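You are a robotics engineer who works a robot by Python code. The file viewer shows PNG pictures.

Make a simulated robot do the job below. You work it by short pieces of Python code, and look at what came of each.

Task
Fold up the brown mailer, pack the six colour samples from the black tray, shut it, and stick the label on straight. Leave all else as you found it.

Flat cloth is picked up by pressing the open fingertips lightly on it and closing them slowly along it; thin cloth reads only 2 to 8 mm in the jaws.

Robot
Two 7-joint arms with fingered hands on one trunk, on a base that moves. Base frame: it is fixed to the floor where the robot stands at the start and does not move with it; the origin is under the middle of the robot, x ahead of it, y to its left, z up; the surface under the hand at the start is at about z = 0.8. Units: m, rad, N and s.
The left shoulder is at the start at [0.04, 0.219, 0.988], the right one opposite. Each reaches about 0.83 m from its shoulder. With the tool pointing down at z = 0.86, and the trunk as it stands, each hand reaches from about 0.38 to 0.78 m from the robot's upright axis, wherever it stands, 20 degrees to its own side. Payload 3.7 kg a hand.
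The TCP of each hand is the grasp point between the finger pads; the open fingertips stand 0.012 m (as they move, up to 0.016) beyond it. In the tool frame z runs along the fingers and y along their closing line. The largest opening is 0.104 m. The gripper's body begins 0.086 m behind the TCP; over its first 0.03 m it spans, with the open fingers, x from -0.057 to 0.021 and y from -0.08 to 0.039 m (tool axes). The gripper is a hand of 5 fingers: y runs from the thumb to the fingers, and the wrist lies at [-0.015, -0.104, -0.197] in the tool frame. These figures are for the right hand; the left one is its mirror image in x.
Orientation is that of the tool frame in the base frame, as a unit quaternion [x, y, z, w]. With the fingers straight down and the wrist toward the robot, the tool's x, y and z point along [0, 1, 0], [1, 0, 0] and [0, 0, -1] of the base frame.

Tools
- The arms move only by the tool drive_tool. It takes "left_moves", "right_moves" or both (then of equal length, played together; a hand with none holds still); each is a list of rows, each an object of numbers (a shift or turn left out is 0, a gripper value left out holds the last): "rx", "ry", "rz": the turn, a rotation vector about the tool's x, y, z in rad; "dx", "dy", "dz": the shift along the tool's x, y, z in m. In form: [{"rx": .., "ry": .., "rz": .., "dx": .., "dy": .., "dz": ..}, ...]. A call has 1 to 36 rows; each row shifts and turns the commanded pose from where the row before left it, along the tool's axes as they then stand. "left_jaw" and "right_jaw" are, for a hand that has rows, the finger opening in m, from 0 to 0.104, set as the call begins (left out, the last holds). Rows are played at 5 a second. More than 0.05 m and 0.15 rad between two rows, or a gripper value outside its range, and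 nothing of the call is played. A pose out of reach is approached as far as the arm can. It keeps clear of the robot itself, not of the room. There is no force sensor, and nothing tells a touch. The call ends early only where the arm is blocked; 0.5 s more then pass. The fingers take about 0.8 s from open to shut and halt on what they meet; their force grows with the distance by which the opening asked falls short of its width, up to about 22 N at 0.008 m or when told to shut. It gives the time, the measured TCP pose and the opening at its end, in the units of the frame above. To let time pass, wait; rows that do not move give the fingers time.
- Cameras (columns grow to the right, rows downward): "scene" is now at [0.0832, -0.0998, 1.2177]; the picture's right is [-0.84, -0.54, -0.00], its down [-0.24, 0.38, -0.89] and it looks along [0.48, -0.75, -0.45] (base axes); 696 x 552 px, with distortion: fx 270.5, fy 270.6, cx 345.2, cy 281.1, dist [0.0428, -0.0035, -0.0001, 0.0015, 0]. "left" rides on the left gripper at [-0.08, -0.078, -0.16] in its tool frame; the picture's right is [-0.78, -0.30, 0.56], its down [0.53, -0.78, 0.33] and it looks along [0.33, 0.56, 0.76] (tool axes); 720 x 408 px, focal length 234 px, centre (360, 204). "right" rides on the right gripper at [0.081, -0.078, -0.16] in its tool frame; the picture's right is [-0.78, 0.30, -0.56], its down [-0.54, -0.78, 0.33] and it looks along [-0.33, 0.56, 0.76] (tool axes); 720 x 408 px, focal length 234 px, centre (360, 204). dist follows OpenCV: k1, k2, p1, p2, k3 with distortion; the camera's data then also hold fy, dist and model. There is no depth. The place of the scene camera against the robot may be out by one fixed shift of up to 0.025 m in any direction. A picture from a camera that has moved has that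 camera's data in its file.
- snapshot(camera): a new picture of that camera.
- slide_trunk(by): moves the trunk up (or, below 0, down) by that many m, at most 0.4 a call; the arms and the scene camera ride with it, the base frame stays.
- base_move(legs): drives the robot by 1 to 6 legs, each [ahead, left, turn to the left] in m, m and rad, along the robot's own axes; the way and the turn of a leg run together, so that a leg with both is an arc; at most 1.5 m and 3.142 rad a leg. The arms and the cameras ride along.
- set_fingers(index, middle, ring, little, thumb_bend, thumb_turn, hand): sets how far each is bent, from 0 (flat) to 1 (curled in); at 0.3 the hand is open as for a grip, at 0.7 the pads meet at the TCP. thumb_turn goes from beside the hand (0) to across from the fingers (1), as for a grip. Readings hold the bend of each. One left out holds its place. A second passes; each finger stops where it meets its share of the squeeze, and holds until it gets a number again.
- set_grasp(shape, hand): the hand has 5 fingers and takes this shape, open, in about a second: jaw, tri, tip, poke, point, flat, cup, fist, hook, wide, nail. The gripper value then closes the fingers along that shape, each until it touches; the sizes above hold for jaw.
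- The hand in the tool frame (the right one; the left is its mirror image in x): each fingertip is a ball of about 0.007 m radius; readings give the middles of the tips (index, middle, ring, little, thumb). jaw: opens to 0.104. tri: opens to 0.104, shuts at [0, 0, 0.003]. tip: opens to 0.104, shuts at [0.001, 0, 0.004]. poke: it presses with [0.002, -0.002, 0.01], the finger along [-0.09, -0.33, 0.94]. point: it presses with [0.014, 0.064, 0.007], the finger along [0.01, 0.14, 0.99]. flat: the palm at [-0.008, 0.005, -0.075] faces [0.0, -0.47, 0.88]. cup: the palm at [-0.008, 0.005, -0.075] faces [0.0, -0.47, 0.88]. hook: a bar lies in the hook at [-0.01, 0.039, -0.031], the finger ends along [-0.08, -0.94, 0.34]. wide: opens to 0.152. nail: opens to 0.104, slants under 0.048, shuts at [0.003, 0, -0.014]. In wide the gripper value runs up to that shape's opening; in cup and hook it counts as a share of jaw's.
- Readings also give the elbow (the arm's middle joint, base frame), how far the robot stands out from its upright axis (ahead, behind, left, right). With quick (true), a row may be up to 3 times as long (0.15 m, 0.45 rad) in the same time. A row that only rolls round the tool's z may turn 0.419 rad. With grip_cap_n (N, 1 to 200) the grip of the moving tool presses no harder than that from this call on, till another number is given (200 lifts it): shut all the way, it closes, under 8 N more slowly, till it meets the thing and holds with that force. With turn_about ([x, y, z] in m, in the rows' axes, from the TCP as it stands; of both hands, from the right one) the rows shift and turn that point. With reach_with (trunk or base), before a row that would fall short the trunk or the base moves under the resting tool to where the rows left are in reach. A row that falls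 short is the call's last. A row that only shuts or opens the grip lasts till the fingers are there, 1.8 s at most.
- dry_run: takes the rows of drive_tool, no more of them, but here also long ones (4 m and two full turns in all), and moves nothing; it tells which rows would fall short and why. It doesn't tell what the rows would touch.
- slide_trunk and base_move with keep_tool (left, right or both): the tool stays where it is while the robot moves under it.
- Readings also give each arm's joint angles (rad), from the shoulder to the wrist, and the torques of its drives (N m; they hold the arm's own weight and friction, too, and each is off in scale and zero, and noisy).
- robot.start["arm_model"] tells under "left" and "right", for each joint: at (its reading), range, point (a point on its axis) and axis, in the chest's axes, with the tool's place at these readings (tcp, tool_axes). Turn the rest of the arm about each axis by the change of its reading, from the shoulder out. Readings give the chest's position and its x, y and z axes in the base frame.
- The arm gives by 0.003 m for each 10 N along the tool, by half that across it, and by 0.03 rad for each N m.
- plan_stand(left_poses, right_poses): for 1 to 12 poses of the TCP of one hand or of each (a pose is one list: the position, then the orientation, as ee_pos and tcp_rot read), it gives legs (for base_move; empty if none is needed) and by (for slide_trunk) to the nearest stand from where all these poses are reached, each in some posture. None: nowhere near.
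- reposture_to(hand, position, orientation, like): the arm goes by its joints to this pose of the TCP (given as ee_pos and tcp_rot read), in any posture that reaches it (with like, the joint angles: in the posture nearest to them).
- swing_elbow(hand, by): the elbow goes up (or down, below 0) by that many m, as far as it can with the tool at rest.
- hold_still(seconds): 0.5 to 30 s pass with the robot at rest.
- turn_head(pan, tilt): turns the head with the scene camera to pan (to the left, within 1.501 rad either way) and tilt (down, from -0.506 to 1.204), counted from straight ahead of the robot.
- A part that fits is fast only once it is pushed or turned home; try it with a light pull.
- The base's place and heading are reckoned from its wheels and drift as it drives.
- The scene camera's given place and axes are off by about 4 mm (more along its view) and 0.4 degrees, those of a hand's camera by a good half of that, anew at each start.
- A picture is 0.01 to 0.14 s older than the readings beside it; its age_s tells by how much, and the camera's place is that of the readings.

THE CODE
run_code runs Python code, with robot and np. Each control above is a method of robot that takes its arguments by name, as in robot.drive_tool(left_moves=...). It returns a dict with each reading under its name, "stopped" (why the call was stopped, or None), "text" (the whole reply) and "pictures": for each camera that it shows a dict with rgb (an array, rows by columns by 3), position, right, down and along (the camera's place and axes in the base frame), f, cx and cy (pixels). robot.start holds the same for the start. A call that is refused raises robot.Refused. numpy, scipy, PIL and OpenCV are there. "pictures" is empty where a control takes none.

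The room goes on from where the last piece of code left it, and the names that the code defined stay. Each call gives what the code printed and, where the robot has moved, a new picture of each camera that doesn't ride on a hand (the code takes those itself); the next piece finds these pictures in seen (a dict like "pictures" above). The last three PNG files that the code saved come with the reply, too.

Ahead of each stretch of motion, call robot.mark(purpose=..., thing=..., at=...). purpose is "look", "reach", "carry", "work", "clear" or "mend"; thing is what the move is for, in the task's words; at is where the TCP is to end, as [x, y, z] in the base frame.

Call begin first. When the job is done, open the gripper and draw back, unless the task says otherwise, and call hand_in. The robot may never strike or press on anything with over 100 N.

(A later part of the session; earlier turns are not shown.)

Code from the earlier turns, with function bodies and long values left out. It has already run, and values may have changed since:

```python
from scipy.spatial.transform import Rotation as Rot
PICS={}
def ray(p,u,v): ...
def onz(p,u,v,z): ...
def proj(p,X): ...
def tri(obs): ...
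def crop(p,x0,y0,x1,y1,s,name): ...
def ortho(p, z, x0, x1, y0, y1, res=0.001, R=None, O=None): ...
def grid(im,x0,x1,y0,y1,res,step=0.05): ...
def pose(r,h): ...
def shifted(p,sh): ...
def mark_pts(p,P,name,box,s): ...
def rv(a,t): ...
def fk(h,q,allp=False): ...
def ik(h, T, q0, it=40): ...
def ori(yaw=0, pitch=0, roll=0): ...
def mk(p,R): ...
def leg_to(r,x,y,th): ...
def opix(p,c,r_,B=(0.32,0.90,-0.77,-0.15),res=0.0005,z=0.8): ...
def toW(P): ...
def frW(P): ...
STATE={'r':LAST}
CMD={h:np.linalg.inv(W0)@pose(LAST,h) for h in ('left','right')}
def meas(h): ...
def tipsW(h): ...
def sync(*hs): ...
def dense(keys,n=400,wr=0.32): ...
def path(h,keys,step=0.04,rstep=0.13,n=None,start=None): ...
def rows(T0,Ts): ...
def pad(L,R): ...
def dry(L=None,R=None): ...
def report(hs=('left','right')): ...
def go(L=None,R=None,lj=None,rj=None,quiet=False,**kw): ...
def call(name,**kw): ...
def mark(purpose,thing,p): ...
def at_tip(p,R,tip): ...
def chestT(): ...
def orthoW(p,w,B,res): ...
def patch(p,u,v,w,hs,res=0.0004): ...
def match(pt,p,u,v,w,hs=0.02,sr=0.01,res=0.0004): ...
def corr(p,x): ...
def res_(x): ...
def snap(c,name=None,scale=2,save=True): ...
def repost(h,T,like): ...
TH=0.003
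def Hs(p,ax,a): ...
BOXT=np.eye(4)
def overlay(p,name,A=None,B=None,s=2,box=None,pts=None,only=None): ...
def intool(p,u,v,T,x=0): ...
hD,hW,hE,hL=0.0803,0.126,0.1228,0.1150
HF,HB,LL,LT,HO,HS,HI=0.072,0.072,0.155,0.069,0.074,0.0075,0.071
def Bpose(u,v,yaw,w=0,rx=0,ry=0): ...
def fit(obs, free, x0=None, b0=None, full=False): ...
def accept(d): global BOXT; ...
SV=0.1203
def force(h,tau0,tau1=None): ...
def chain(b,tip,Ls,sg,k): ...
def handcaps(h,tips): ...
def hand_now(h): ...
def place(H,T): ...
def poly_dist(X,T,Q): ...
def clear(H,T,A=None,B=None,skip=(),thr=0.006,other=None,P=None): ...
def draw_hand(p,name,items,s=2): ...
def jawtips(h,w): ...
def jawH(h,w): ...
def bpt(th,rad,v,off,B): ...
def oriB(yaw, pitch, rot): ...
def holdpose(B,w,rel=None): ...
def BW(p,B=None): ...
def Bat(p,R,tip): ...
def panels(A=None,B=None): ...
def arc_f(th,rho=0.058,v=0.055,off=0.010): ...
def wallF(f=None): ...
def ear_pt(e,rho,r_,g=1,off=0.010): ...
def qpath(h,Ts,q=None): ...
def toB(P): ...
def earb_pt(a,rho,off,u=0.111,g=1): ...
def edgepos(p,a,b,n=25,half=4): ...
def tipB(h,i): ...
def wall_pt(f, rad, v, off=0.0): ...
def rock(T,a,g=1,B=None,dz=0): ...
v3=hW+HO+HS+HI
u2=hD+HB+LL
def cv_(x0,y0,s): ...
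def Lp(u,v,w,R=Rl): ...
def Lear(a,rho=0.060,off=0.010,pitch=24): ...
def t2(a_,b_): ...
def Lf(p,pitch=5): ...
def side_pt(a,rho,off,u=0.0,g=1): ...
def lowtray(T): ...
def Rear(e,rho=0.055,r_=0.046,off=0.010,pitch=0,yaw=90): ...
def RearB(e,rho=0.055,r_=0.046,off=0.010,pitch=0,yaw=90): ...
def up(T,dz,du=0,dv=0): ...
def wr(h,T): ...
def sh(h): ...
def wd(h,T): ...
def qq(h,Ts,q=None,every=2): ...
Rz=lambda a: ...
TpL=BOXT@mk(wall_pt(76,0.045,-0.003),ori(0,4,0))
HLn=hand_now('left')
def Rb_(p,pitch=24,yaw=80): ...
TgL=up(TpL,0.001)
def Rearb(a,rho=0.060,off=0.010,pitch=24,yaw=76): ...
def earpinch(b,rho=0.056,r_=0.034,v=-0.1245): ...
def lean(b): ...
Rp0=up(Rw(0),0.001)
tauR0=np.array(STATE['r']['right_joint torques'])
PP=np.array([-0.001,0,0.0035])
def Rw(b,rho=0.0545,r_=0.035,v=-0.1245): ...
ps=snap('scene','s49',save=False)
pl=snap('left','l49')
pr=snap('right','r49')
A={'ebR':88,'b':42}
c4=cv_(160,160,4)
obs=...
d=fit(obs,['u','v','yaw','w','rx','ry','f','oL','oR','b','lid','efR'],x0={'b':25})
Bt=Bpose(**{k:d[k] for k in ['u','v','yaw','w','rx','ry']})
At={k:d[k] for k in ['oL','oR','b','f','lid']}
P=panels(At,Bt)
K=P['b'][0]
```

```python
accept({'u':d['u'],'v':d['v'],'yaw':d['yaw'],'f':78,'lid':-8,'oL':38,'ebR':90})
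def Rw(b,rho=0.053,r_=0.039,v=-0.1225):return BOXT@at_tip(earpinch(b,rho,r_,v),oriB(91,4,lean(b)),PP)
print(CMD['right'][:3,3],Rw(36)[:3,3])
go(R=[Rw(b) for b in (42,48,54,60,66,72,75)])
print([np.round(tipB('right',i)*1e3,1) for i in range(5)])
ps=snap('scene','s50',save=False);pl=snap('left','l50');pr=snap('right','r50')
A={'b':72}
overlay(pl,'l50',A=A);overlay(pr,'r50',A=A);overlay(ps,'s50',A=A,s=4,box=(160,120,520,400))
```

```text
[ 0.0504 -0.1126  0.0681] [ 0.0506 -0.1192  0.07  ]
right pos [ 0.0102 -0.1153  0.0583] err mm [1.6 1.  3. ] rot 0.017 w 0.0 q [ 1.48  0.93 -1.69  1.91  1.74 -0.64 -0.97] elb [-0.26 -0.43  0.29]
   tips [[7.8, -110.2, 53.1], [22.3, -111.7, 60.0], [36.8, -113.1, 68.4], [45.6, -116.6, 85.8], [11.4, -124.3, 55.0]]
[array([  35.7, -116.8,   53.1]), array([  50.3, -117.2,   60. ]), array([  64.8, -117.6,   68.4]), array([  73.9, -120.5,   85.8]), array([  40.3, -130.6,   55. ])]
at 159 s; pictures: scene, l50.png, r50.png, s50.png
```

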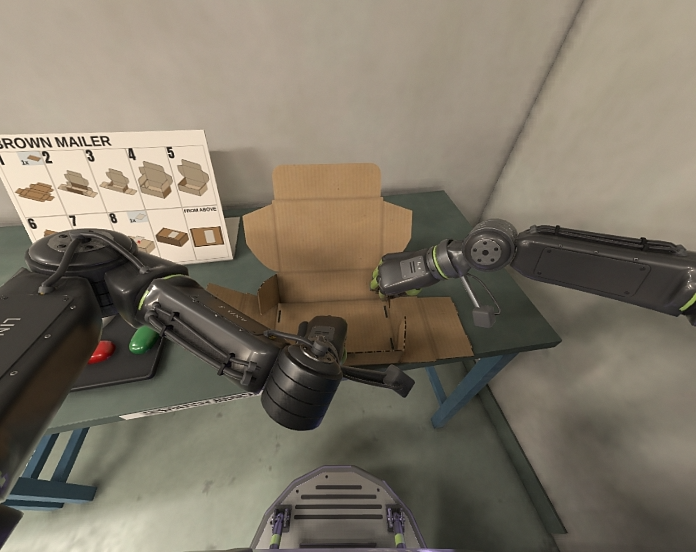

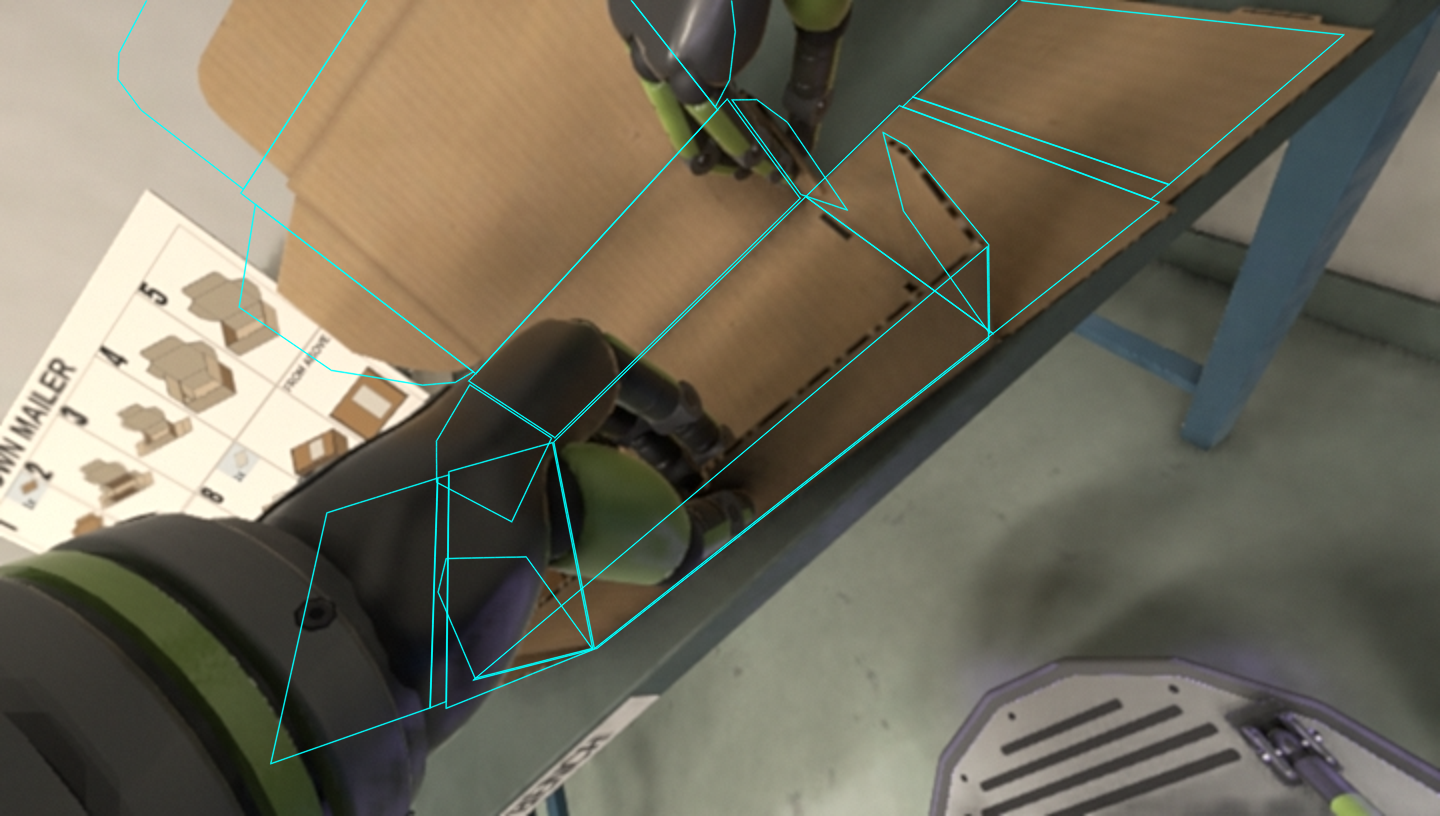

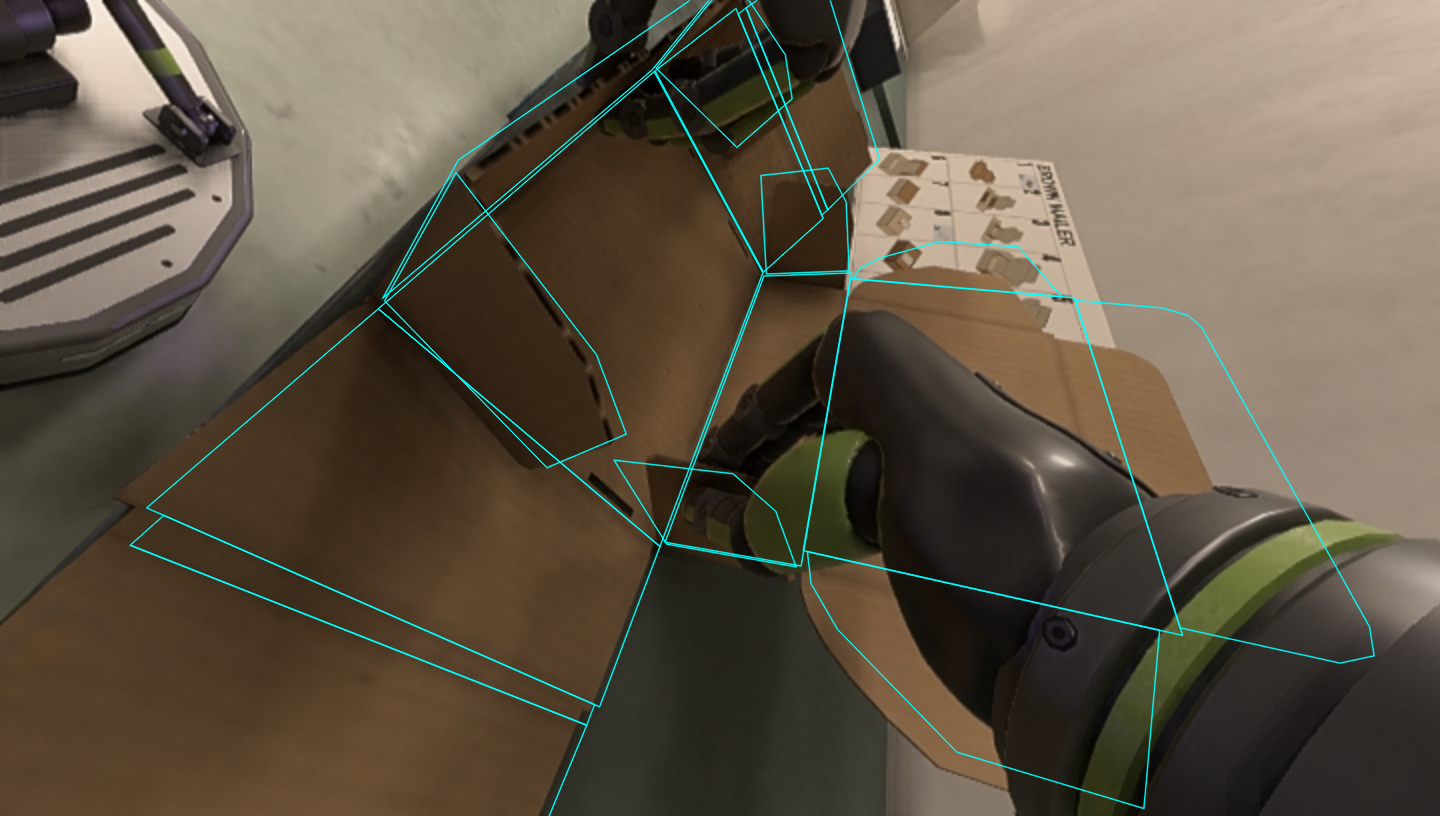

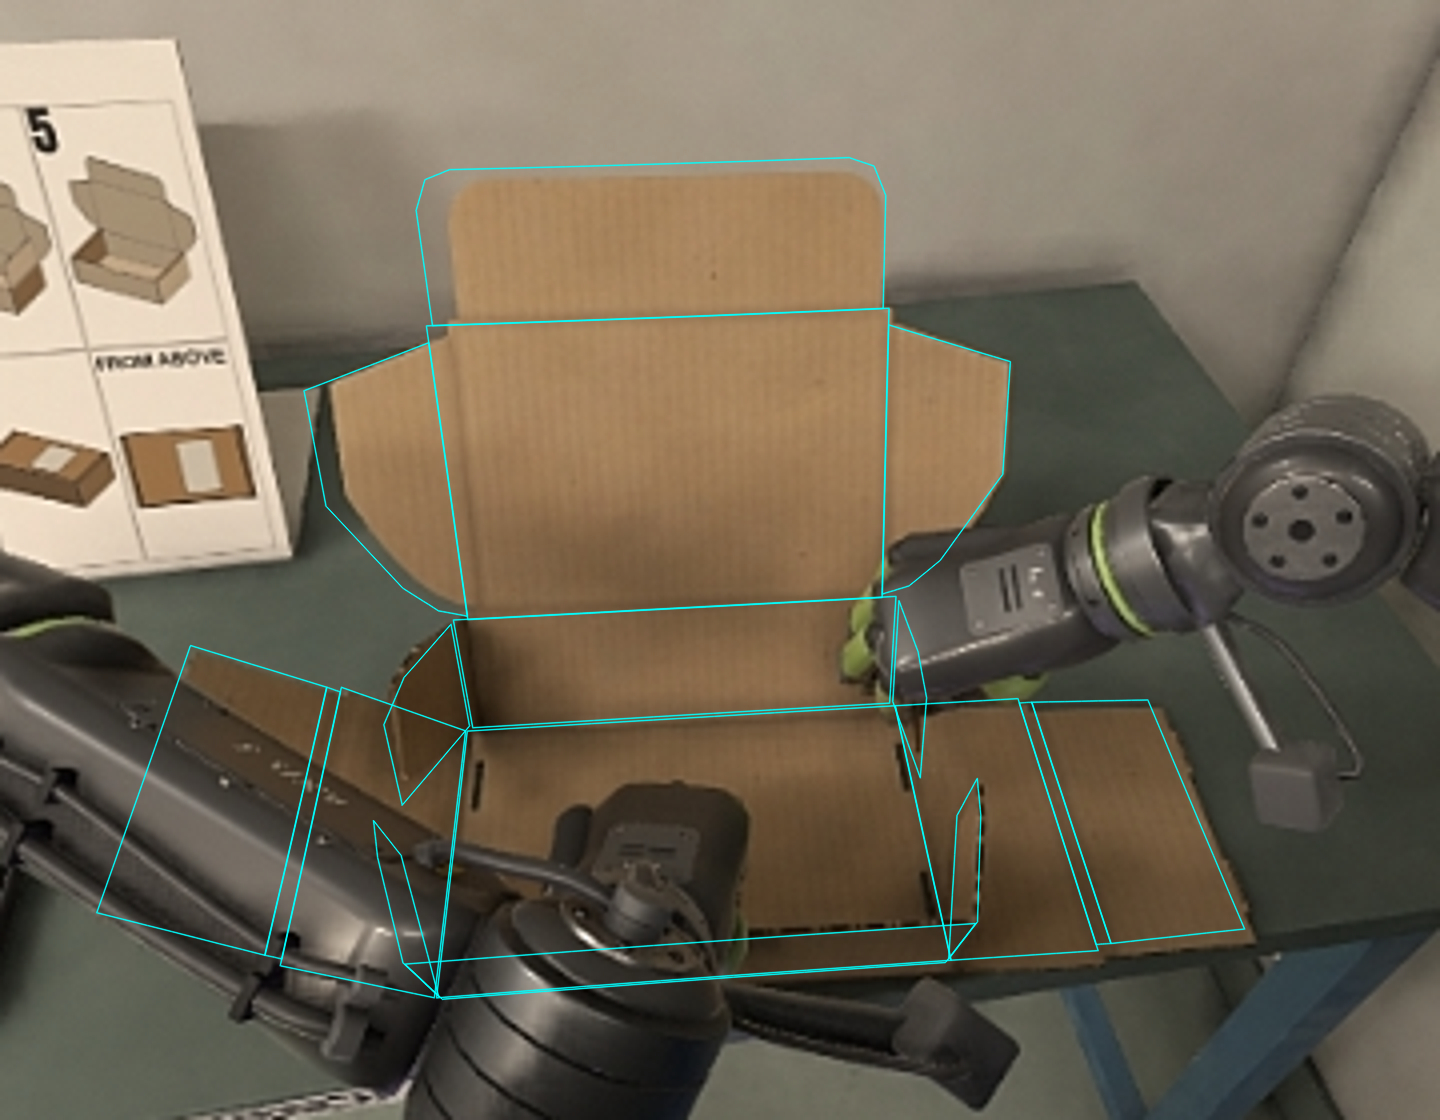

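```python
c5=cv_(160,120,4)
obs=[('l50','base',(0.0585,-SV,TH),822,216),('l50','base',(0.0265,-SV,TH),850,237),('l50','iR',(-0.0737,-v3),1372,32),('l50','oR',(-hD,-hW-HO),1176,208),('l50','f',(-hD-HF,-hE),984,246),('l50','wL',(hD+HB+0.126,hL+0.064),277,283),
('r50','base',(0.0585,-SV,TH),630,514),('r50','base',(0.0265,-SV,TH),592,476),('r50','oR',(hD,-hW-HO),581,712),('r50','oR',(-hD,-hW-HO),114,497),('r50','efR',(-hD-0.054,-hE-0.075),611,442),('r50','f',(-hD-HF,-hE),466,170),('r50','wR',(hD+HB+0.067,-hL-0.064),938,765),('r50','ebR',(hD+0.003,-hE-0.075),648,457),
('s50','base',(0.0585,-SV,TH),*c5(898,745)),('s50','base',(0.0265,-SV,TH),*c5(907,790)),('s50','base',(-0.0265,-SV,TH),*c5(923,873)),('s50','iR',(0.0737,-v3),*c5(1164,708)),('s50','iR',(-0.0737,-v3),*c5(1255,943)),('s50','iL',(0.0737,v3),*c5(191,649)),('s50','base',(0.0585,SV,TH),*c5(480,761)),('s50','base',(0.0265,SV,TH),*c5(476,809)),('s50','lid',(u2,0.112),*c5(455,321)),('s50','lid',(u2,-0.112),*c5(884,309)),('s50','wL',(hD+HB+0.126,hL+0.064),*c5(331,386)),('s50','wR',(hD+HB+0.126,-hL-0.064),*c5(1008,364))]
d=fit(obs,['u','v','yaw','w','rx','ry','f','oL','b','lid','efR','ebR'],x0={'b':60})
Bt=Bpose(**{k:d[k] for k in ['u','v','yaw','w','rx','ry']});At={k:d[k] for k in ['oL','b','f','lid','ebR']}
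P=panels(At,Bt);print(np.round(P['base'][1]*1e3).tolist())
K=P['b'][0];print([np.round(((np.linalg.inv(K)@np.r_[t,1])[:3]-[hD,0,TH])*1e3,1) for t in tipsW('right')])
```

```text
{'u': -0.0215, 'v': 0.0065, 'yaw': -5.1646, 'w': -0.0013, 'rx': -0.167, 'ry': 0.0271, 'f': 82.9827, 'oL': 34.516, 'b': 58.6116, 'lid': 1.944, 'efR': 77.1889, 'ebR': 93.8001} res [ 0.2 -1.5  0.4 -0.7 -0.5  2.3 -0.8 -0.4 -1.4 -2.   0.3  4.6  0.7  1.1
 -1.3  1.2  1.6  0.2 -1.4 -0.9 -0.1 -0.1 -0.5 -1.3 -1.1  1.8 -0.3 -0.1
 -0.1 -1.5 -0.1 -1.2 -0.1 -0.8 -1.8  0.2 -1.3 -0.3  0.9  0.4 -0.2 -0.8
 -0.8 -0.8 -0.4 -0.2  0.1 -0.4 -0.3 -1.2 -0.  -0.9]
[[-113.0, -112.0, 1.0], [47.0, -126.0, 1.0], [70.0, 125.0, -0.0], [-90.0, 139.0, -0.0]]
[array([  22.5, -113.8,   61.3]), array([  36. , -113.9,   52.5]), array([  50.7, -114.1,   44.4]), array([  70.3, -116.8,   45.7]), array([  26.6, -127.5,   58.1])]
at 159 s; pictures: none, as the robot has not moved
```

```python
overlay(PICS['s50'],'a',A=At,B=Bt,s=8,box=(230,240,410,350),only=['b','ebL','ebR','base'])
overlay(PICS['r50'],'b',A=At,B=Bt,s=5,box=(260,60,480,310),only=['b','ebL','ebR','base'])
overlay(PICS['l50'],'c',A=At,B=Bt,s=6,box=(290,0,490,130),only=['b','ebL','ebR','base'])
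```

```text
at 159 s; pictures: a.png, b.png, c.png
```

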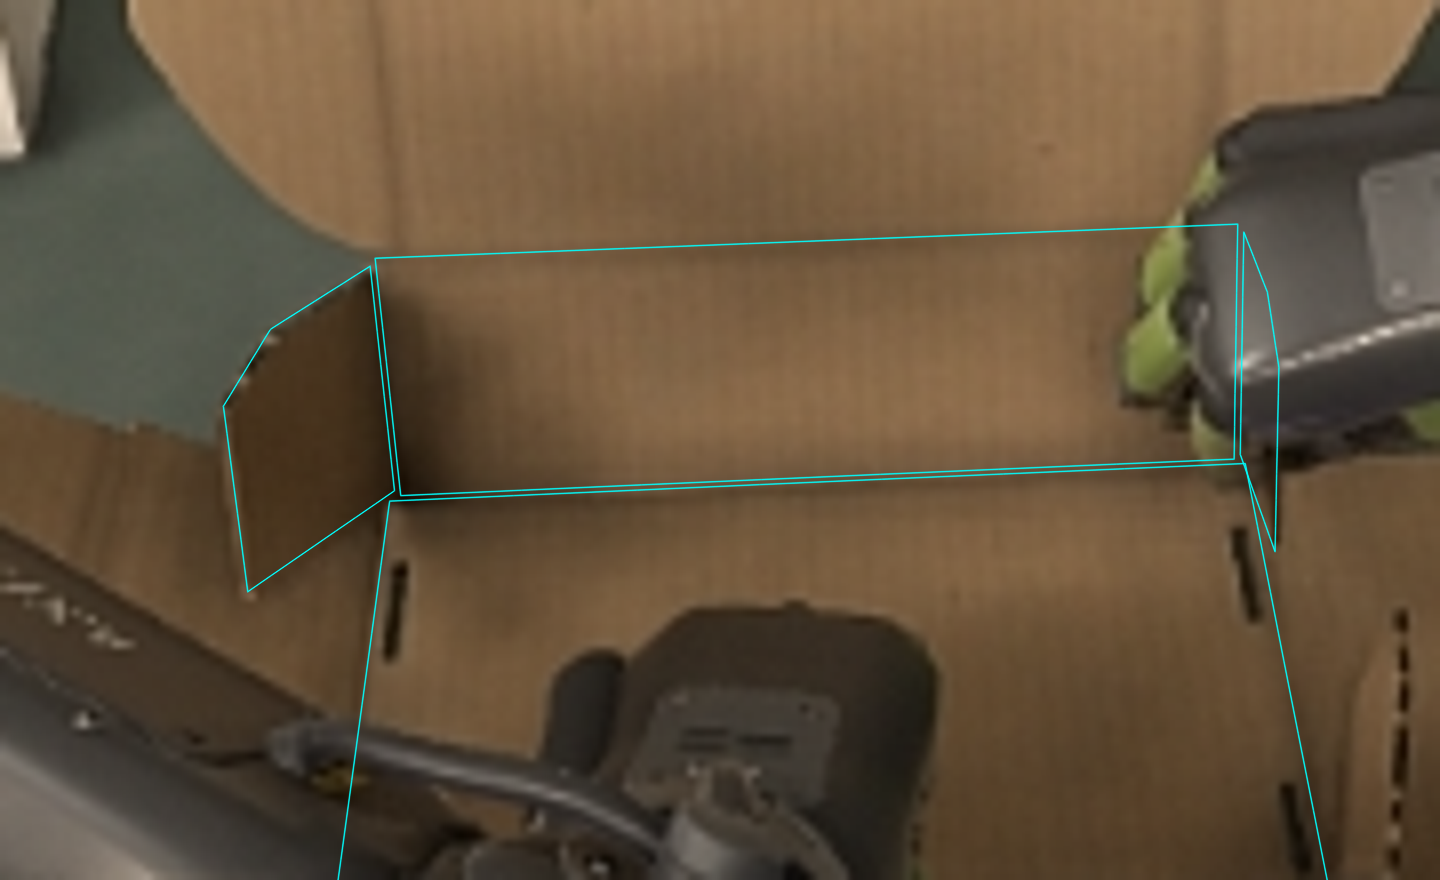

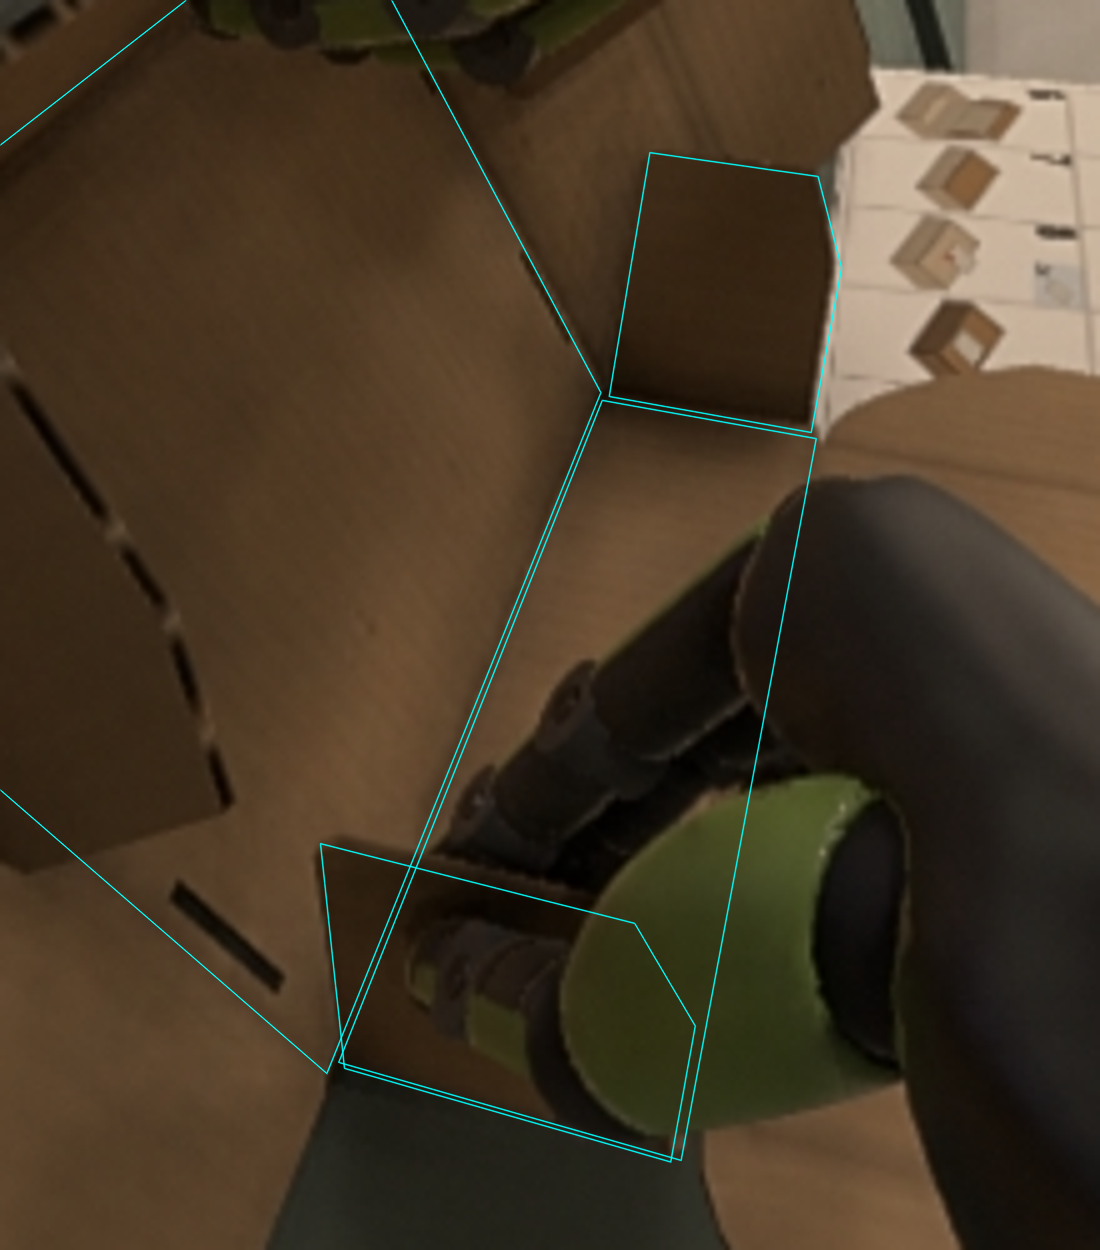

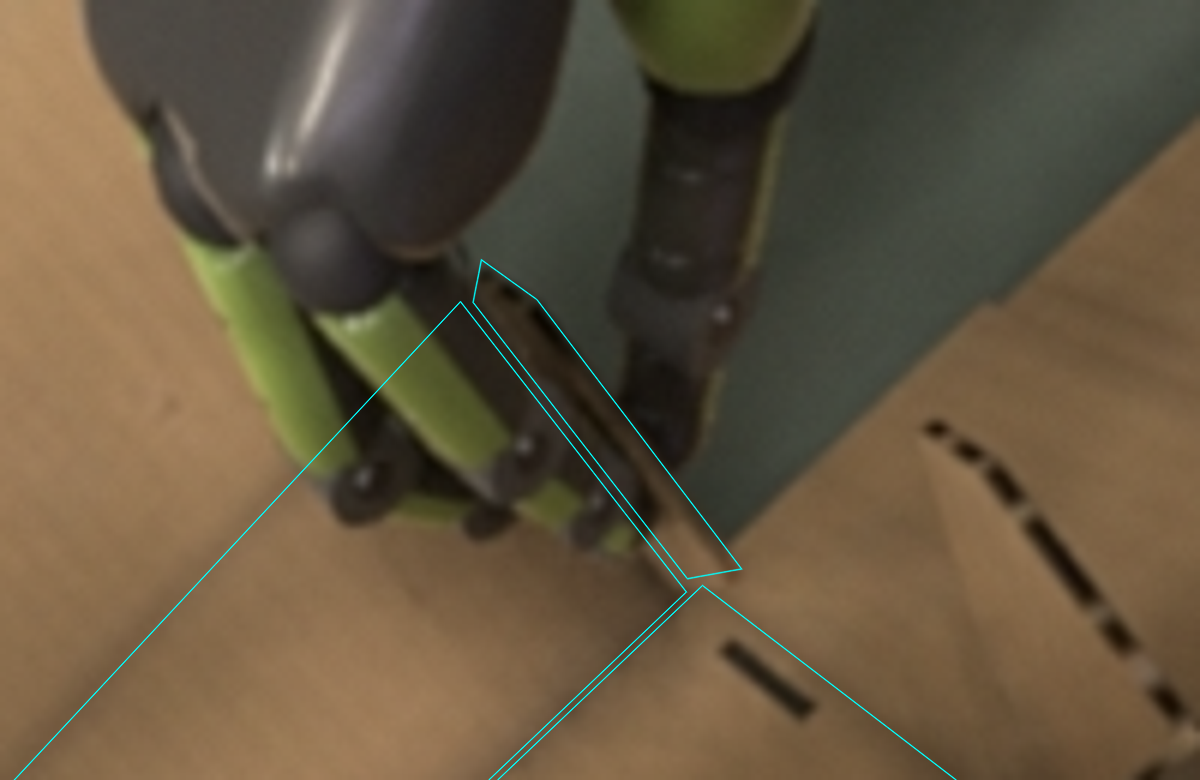

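```python
accept({'u':d['u'],'v':d['v'],'yaw':d['yaw'],'f':82,'lid':1,'oL':35,'ebR':92,'b':58.6})
def arc_from(T,b0,b1,dlean,n):
    Bi=np.linalg.inv(BOXT);Tb=Bi@T;M=Bi@meas('right');p=(M@np.r_[PP,1])[:3];c0=np.array([hD,p[1],0.001]);pc=(Tb@np.r_[PP,1])[:3];out=[]
    for s in np.linspace(0,1,n+1)[1:]:
        q=c0+Rot.from_euler('y',-(b1-b0)*s,degrees=True).apply(p-c0)
        out.append(BOXT@at_tip(pc+q-p,Rot.from_euler('y',-dlean*s,degrees=True).as_matrix()@Tb[:3,:3],PP))
    return out
K=arc_from(CMD['right'],58.6,75,3,4)
print(clear(hand_now('right'),K[-1],A={'b':73},thr=0.015,other=(HLn,meas('left'))))
go(R=[CMD['right']]+K,rj=0.0,grip_cap_n=200)
ps=snap('scene','s51',save=False);pl=snap('left','l51');pr=snap('right','r51')
A={'b':73}
overlay(ps,'a',A=A,s=5,box=(200,150,490,380));overlay(pr,'b',A=A,s=4,box=(200,40,520,310))
K_=panels(A)['b'][0];print([np.round(((np.linalg.inv(K_)@np.r_[t,1])[:3]-[hD,0,0.002])*1e3,1) for t in tipsW('right')])
```

```text
{'i1-ebR': 7, 'i2-ebR': -1, 'm1-ebR': 9, 'm2-ebR': -1, 'r0-ebR': 15, 'r1-ebR': 7, 'r2-ebR': 0, 'l1-ebR': 0, 'l2-ebR': -3, 't1-ebR': 1, 't2-ebR': -2}
right pos [-0.0024 -0.1158  0.0498] err mm [ 2.9 -0.7  6.9] rot 0.022 w 0.0 q [ 1.45  0.97 -1.72  1.99  1.61 -0.57 -0.91] elb [-0.27 -0.44  0.29]
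   tips [[-6.0, -112.0, 43.8], [7.4, -112.6, 52.8], [22.6, -113.8, 61.5], [31.3, -116.6, 79.3], [-2.1, -123.3, 46.0]]
[array([  23.2, -116.7,   64.8]), array([  35.7, -116. ,   54.6]), array([  48.5, -115.8,   42.6]), array([  68.1, -117.9,   39.2]), array([  26.7, -127.5,   60.7])]
at 161 s; pictures: scene, r51.png, a.png, b.png
```

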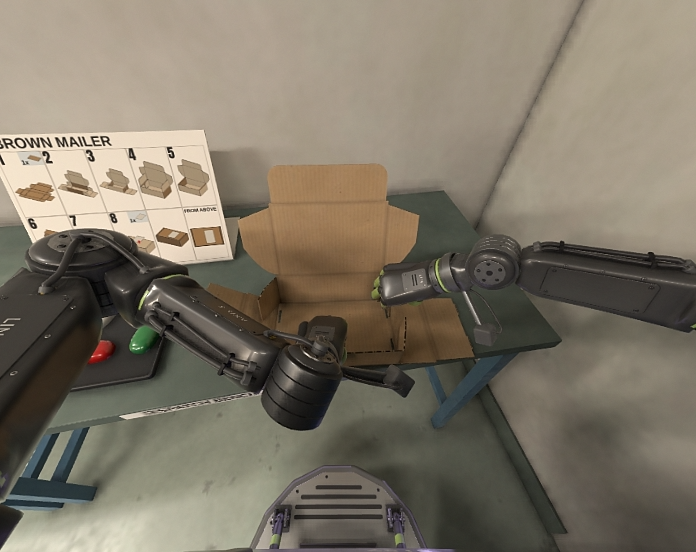

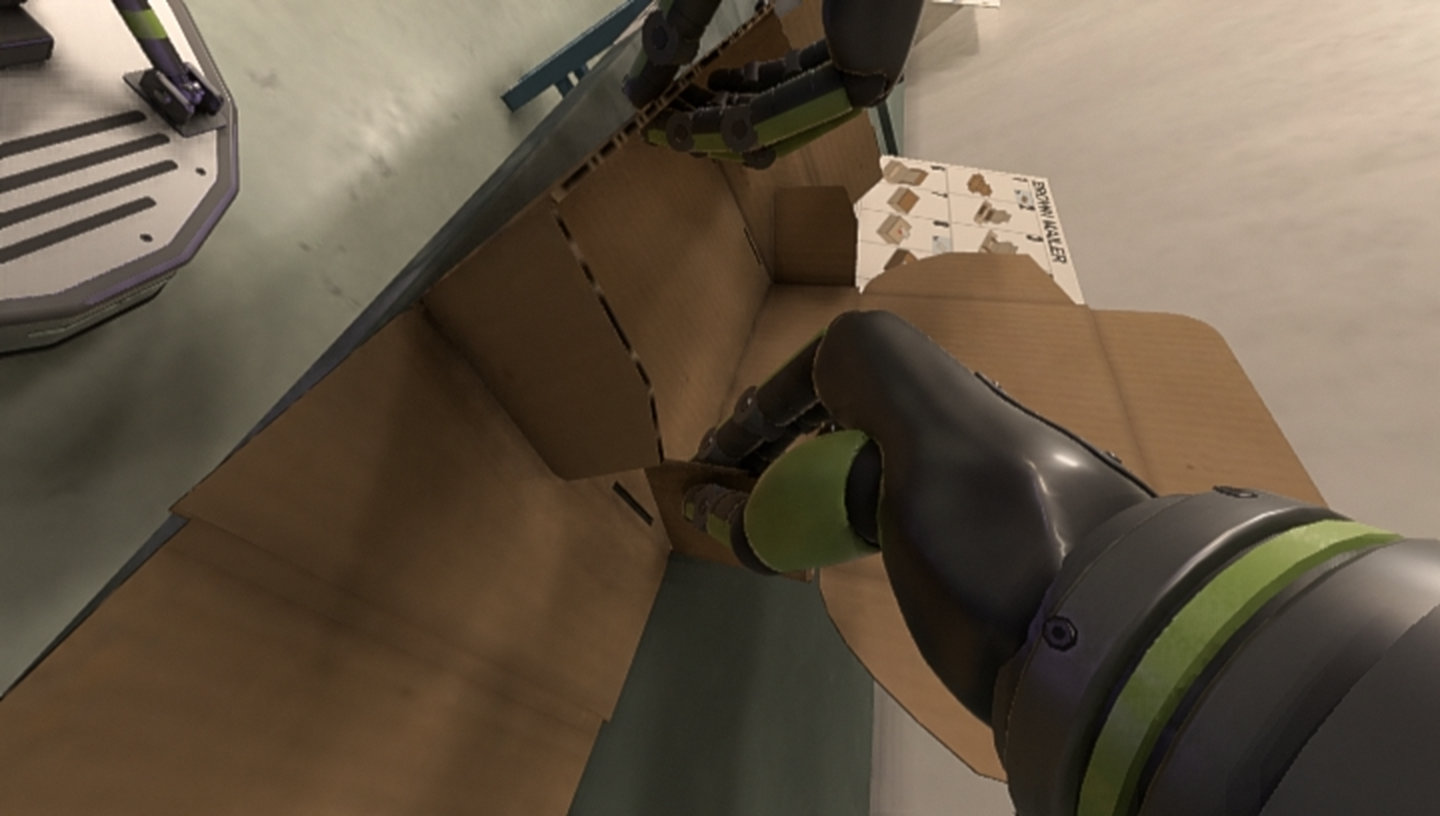

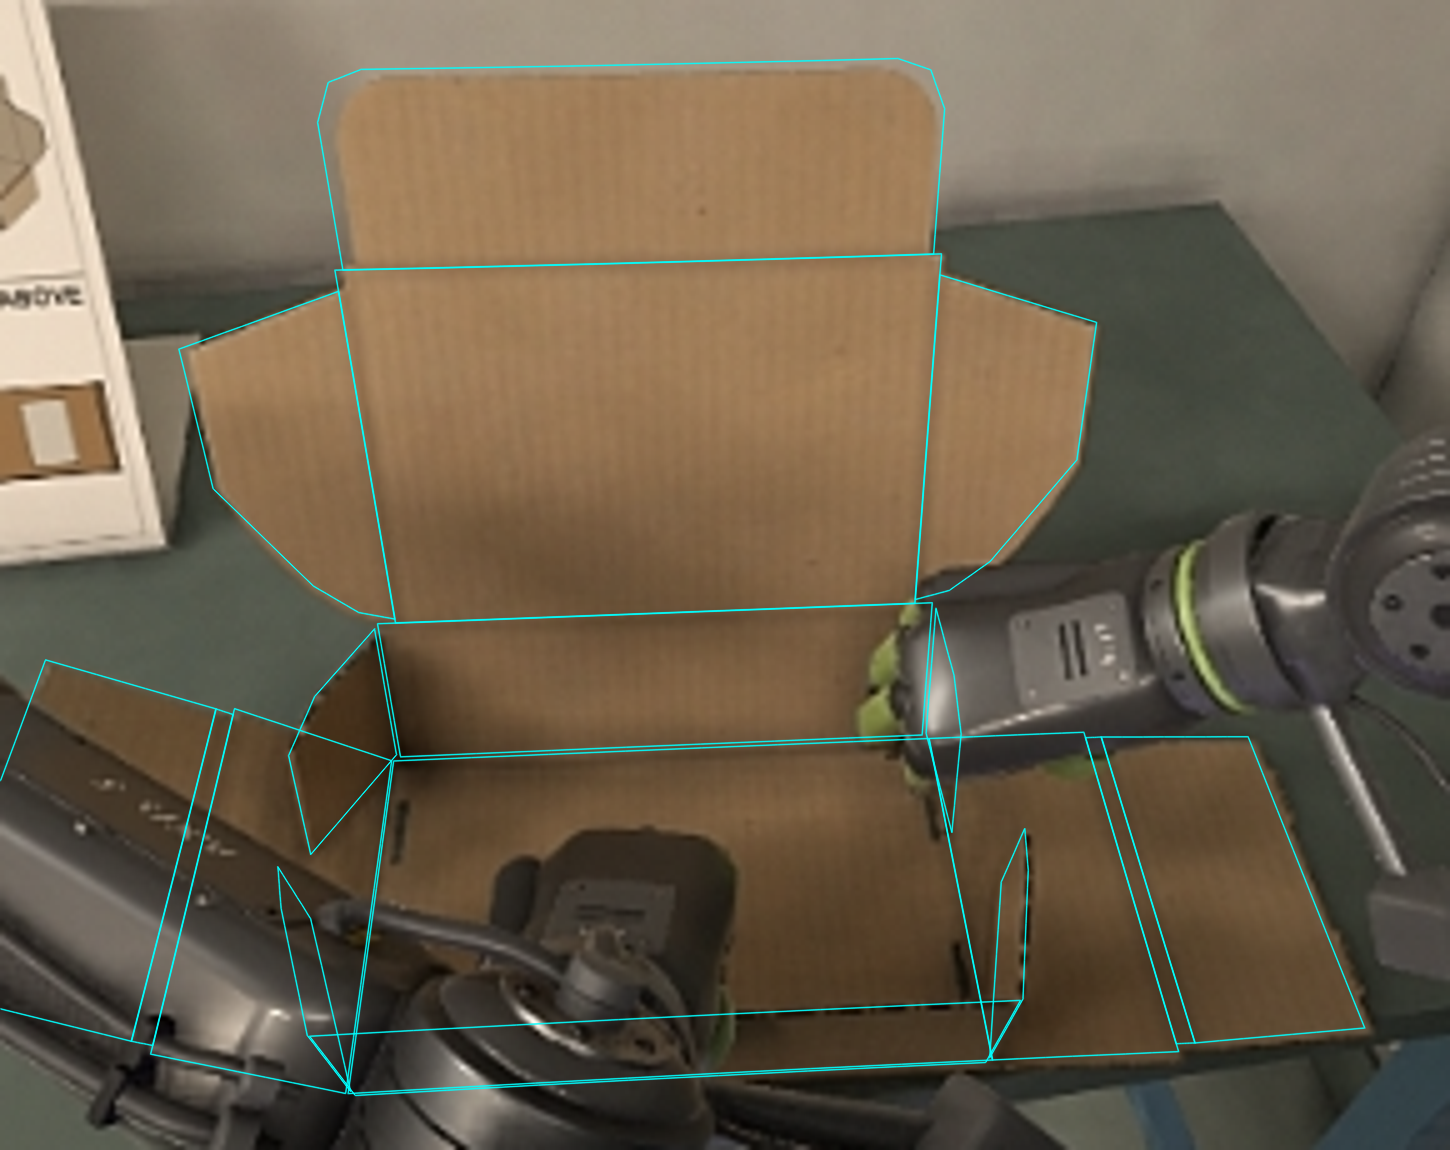

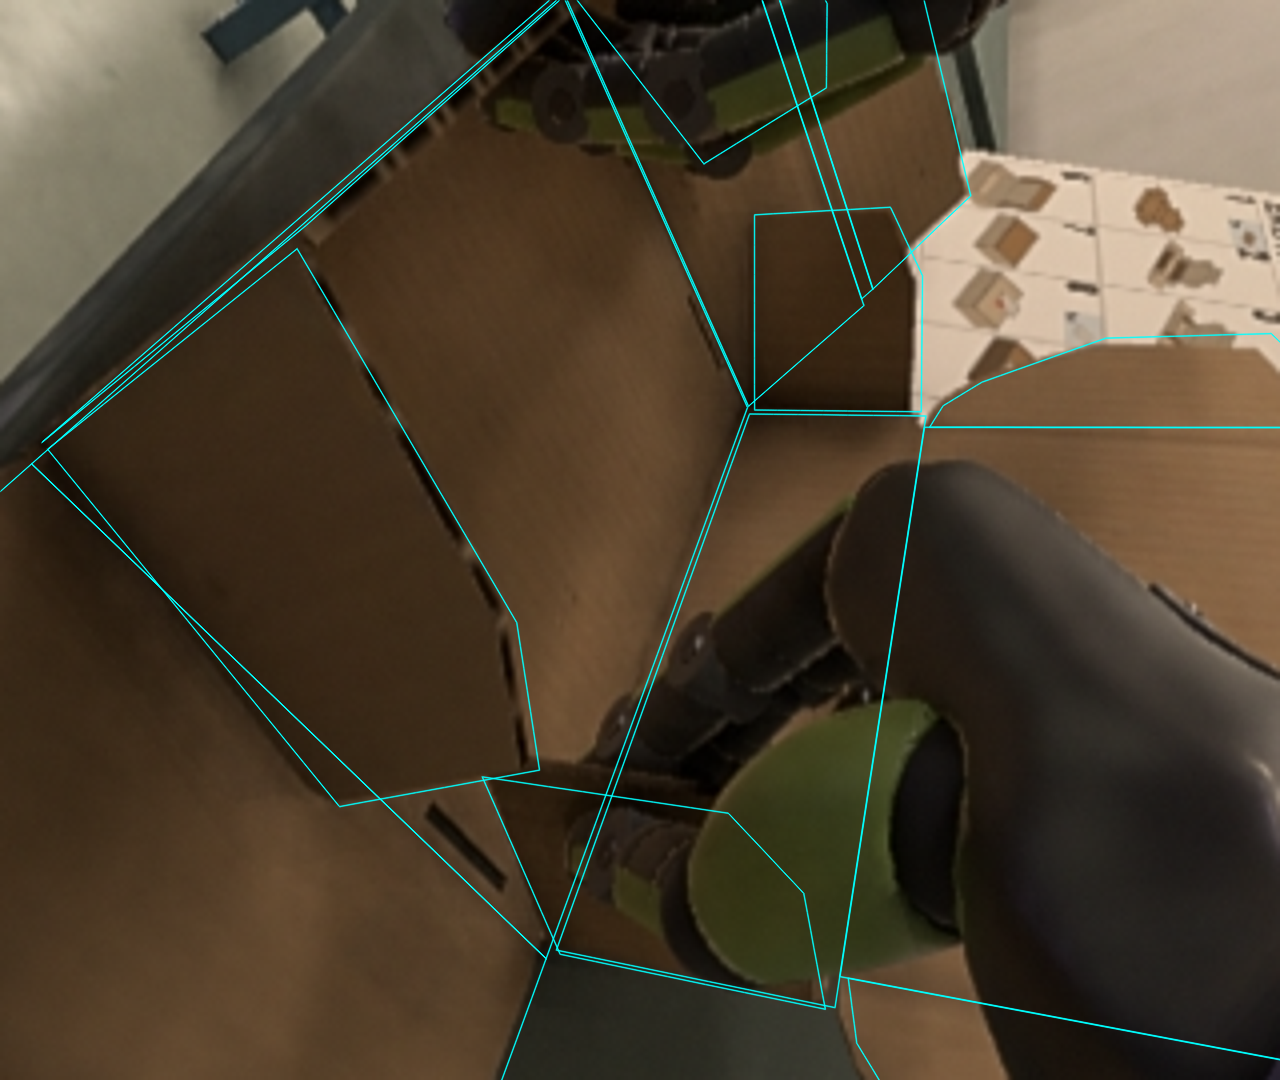

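```python
accept({'w':-0.001,'b':72,'lid':-1,'f':76,'u':-0.0225,'yaw':-5.6})
def flapA(o,s,i,g=1,**k):
    t='L' if g>0 else 'R';return {'o'+t:o,'s'+t:s,'i'+t:i,**k}
def fpts(o,s,i,d,rho,g=1,off=0.0068,offt=0.0068):
    t='L' if g>0 else 'R';P=panels(flapA(o,s,i,g),np.eye(4))
    F=(P['i'+t][0]@np.r_[0,g*(hW+HO+HS+d),-off,1])[:3];Tm=(P['o'+t][0]@np.r_[0,g*(hW+rho),-offt,1])[:3];return F,Tm
HN_={1:'left',-1:'right'}
def ftip(w,g=1):
    t=jawtips(HN_[g],w);p=(t[0]+t[1])/2;p[0]=0;q=t[4].copy();q[0]=0;return p,q
def by_finger(F,w,pitch,g=1,u=-0.005):
    return Bat([u,F[1],F[2]],ori(-90*g,pitch),ftip(w,g)[0])
def by_both(F,Tm,g=1,u=-0.005):
    D=np.linalg.norm(F-Tm);ws=np.linspace(0,0.104,105);Ds=[np.linalg.norm(np.subtract(*ftip(w,g))) for w in ws];w=float(np.interp(D,Ds,ws))
    p,q=ftip(w,g);a_t=np.degrees(np.arctan2(-(p-q)[2],(p-q)[1]));a_w=np.degrees(np.arctan2((F-Tm)[2],-g*(F-Tm)[1]));pitch=a_w-a_t
    return by_finger(F,w,pitch,g,u),w,pitch
for w in (0,0.02,0.05,0.08):print(w,ftip(w))
for st in [(66,35,35,0.052,0.056),(78,35,35,0.052,0.056),(90,35,35,0.052,0.056),(90,45,45,0.05,0.055),(90,60,60,0.046,0.052),(90,70,70,0.042,0.048),(90,80,80,0.038,0.045),(90,90,90,0.034,0.043)]:
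    F,Tm=fpts(*st);T,w,p=by_both(F,Tm);print(st,'w',round(w,3),'pitch',round(p,1),np.round((np.linalg.inv(BOXT)@T)[:3,3],3),'wrist',np.round(wr('left',T),3),clear(jawH('left',w),T,A=flapA(*st[:3],b=90,efL=90,ebL=90),thr=0.003))
```

```text
0 (array([0.   , 0.007, 0.004]), array([ 0.   , -0.008,  0.003]))
0.02 (array([0.    , 0.0171, 0.004 ]), array([ 0.    , -0.0181,  0.003 ]))
0.05 (array([0.    , 0.0322, 0.004 ]), array([ 0.    , -0.0332,  0.003 ]))
0.08 (array([0.    , 0.0471, 0.0037]), array([ 0.    , -0.0477,  0.0025]))
(66, 35, 35, 0.052, 0.056) w 0.062 pitch 65.1 [-0.005  0.144  0.087] wrist [0.023 0.37  0.074] {'t2-oL': 0, 'i2-iL': 0, 'm2-iL': 0}
(78, 35, 35, 0.052, 0.056) w 0.062 pitch 53.1 [-0.005  0.126  0.089] wrist [0.021 0.35  0.122] {'t2-oL': 0, 'i2-iL': 0, 'm2-iL': 0}
(90, 35, 35, 0.052, 0.056) w 0.062 pitch 41.1 [-0.005  0.108  0.087] wrist [0.018 0.32  0.166] {'t2-oL': 0, 'i2-iL': 0, 'm2-iL': 0}
(90, 45, 45, 0.05, 0.055) w 0.056 pitch 28.0 [-0.005  0.105  0.078] wrist [0.016 0.294 0.202] {'t2-oL': 0, 'i2-iL': 0, 'm2-iL': 0}
(90, 60, 60, 0.046, 0.052) w 0.044 pitch 10.6 [-0.005  0.107  0.064] wrist [0.011 0.249 0.237] {'t1-oL': 0, 't2-oL': 0, 't1-sL': 0, 't2-sL': 3, 'i2-iL': 0, 'm2-iL': 0}
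(90, 70, 70, 0.042, 0.048) w 0.033 pitch 3.2 [-0.005  0.111  0.055] wrist [0.01  0.231 0.245] {'t1-oL': -1, 't2-oL': 0, 't1-sL': -1, 't2-sL': 2, 'i2-iL': 0, 'm2-iL': 0}
(90, 80, 80, 0.038, 0.045) w 0.021 pitch -2.4 [-0.005  0.117  0.05 ] wrist [0.008 0.217 0.25 ] {'t1-oL': -2, 't2-oL': 0, 't1-sL': -2, 'i2-iL': 0, 'm2-iL': 0, 'r2-iL': 2}
(90, 90, 90, 0.034, 0.043) w 0.009 pitch -4.7 [-0.005  0.123  0.048] wrist [0.008 0.215 0.252] {'t1-oL': -2, 't2-oL': 0, 't1-sL': -1, 'i2-iL': 0, 'm2-iL': 0, 'r2-iL': 1}
at 161 s; pictures: none, as the robot has not moved
```

```python
H62=jawH('left',0.062);HRn=hand_now('right')
def lowtray2(H,T):
    X=place(H,T);m=X[:,1]>0.338
    return round(float((X[m,2]-H[2][m]).min()),3) if m.any() else None
def Lfl(o,s,i,d,pitch,off=0.0068,w=0.062):return by_finger(fpts(o,s,i,d,0.05,off=off)[0],w,pitch)
S1=[((35,0,0),0.057,42,0.014),((45,5,5),0.055,45,0.008),((54,11,11),0.054,50,0.007),((61,18,18),0.053,54,0.0068),((65,26,26),0.053,56,0.0068)]
for st,d_,p_,off in S1:
    T=Lfl(*st,d_,p_,off);print(st,np.round((np.linalg.inv(BOXT)@T)[:3,3],3),'wrist',np.round(wr('left',T),3),lowtray2(H62,T),clear(H62,T,A=flapA(*st),thr=0.01))
La=Lfl(35,0,0,0.057,42,0.014)
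Lo=by_finger([0,0.272,0.088],0.062,41);Lo2=by_finger([0,0.262,0.135],0.062,34)
L0=up(TpL,0.002,du=-0.002,dv=0.002);L0[:3,:3]=TgL[:3,:3]
Lu=mk(up(TpL,0.06,du=0.0,dv=0.0)[:3,3],Rz(-10)@ori(-10,3))
Lm2=mk([-0.05,0.05,0.128],Rz(-8)@ori(-45,5));Lm=mk([-0.02,0.19,0.15],Rz(-6)@ori(-76,18))
LP=[L0,L0]+path('left',[Lu,Lm2,Lm,Lo2,Lo,La],step=0.035,start=L0)
for T in LP:
    x=clear(H62,T,thr=0.008,other=(HRn,meas('right')))
    print(np.round(T[:3,3],3),lowtray2(H62,T),x)
qq('left',LP+[Lfl(*st,d_,p_,off) for st,d_,p_,off in S1],every=4)
dry(L=LP);
```

```text
(35, 0, 0) [-0.005  0.28   0.046] wrist [0.035 0.492 0.122] 0.048 {'i1-iL': -4, 'i2-iL': -3, 'm1-iL': -6, 'm2-iL': -5, 'r1-iL': -2, 'r2-iL': -2, 'l2-iL': 2, 't2-table': 10}
(45, 5, 5) [-0.005  0.253  0.075] wrist [0.033 0.469 0.14 ] 0.09 {'i1-iL': -4, 'i2-iL': -2, 'm1-iL': -5, 'm2-iL': -4, 'r1-iL': 0, 'r2-iL': -1, 'l2-iL': 3}
(54, 11, 11) [-0.005  0.223  0.092] wrist [0.03  0.444 0.138] 0.088 {'i1-iL': 3, 'i2-iL': 0, 'm1-iL': 1, 'm2-iL': 0, 'r1-iL': 6, 'r2-iL': 2, 'l2-iL': 9}
(61, 18, 18) [-0.005  0.192  0.099] wrist [0.028 0.416 0.13 ] 0.08 {'i1-iL': 9, 'i2-iL': 0, 'm1-iL': 8, 'm2-iL': 0, 'r2-iL': 3}
(65, 26, 26) [-0.005  0.166  0.098] wrist [0.025 0.392 0.121] 0.071 {'i2-iL': 0, 'm2-iL': 0, 'r2-iL': 4}
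[-0.106  0.012  0.046] None {}
[-0.106  0.012  0.046] None {}
[-0.105  0.01   0.081] None {}
[-0.103  0.01   0.107] None {}
[-0.093  0.014  0.115] None {}
[-0.08   0.022  0.119] None {}
[-0.066  0.033  0.123] None {}
[-0.053  0.045  0.126] None {}
[-0.044  0.064  0.132] None {}
[-0.037  0.091  0.139] None {}
[-0.031  0.124  0.144] None {}
[-0.026  0.158  0.148] None {}
[-0.02   0.191  0.15 ] 0.255 {}
[-0.013  0.224  0.147] 0.23 {}
[-0.007  0.257  0.14 ] 0.205 {}
[-0.001  0.289  0.127] 0.141 {}
[0.002 0.305 0.101] 0.075 {}
[0.002 0.309 0.067] 0.035 {}
[-0.     0.286  0.045] 0.048 {'i1-iL': -4, 'i2-iL': -3, 'm1-iL': -6, 'm2-iL': -5, 'r1-iL': -2, 'r2-iL': -2, 'l2-iL': 2}
0 [-0.106  0.012  0.046] wd 0.273 [ 1.4   0.28 -1.77  2.34  0.63 -1.81  1.95]  margin 0.17
4 [-0.093  0.014  0.115] wd 0.257 [ 1.56  0.44 -1.59  2.4   0.84 -1.58  1.59]  margin 0.11
8 [-0.044  0.064  0.132] wd 0.283 [ 1.6   0.88 -1.59  2.31  1.12 -0.95  0.72]  margin 0.2
12 [-0.02   0.191  0.15 ] wd 0.349 [ 1.5   1.35 -1.52  2.07  2.21 -0.8  -0.86]  margin 0.45
16 [0.002 0.305 0.101] wd 0.481 [ 1.2   1.35 -1.5   1.48  2.86 -1.32 -1.82]  margin 0.0
20 [-0.003  0.259  0.074] wd 0.48 [ 0.76  1.24 -1.09  1.48  2.86 -1.28 -1.85]  margin 0.0
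23 [-0.011  0.173  0.097] wd 0.453 [ 0.57  1.08 -0.85  1.61  2.86 -1.13 -1.8 ]  margin 0.0
every row is in reach
left fingertips at the last pose, as now bent (base frame): [[0.44, -0.288, 0.847], [0.458, -0.293, 0.845], [0.475, -0.295, 0.846], [0.49, -0.294, 0.857], [0.448, -0.282, 0.838]]
at 161 s; pictures: scene
```

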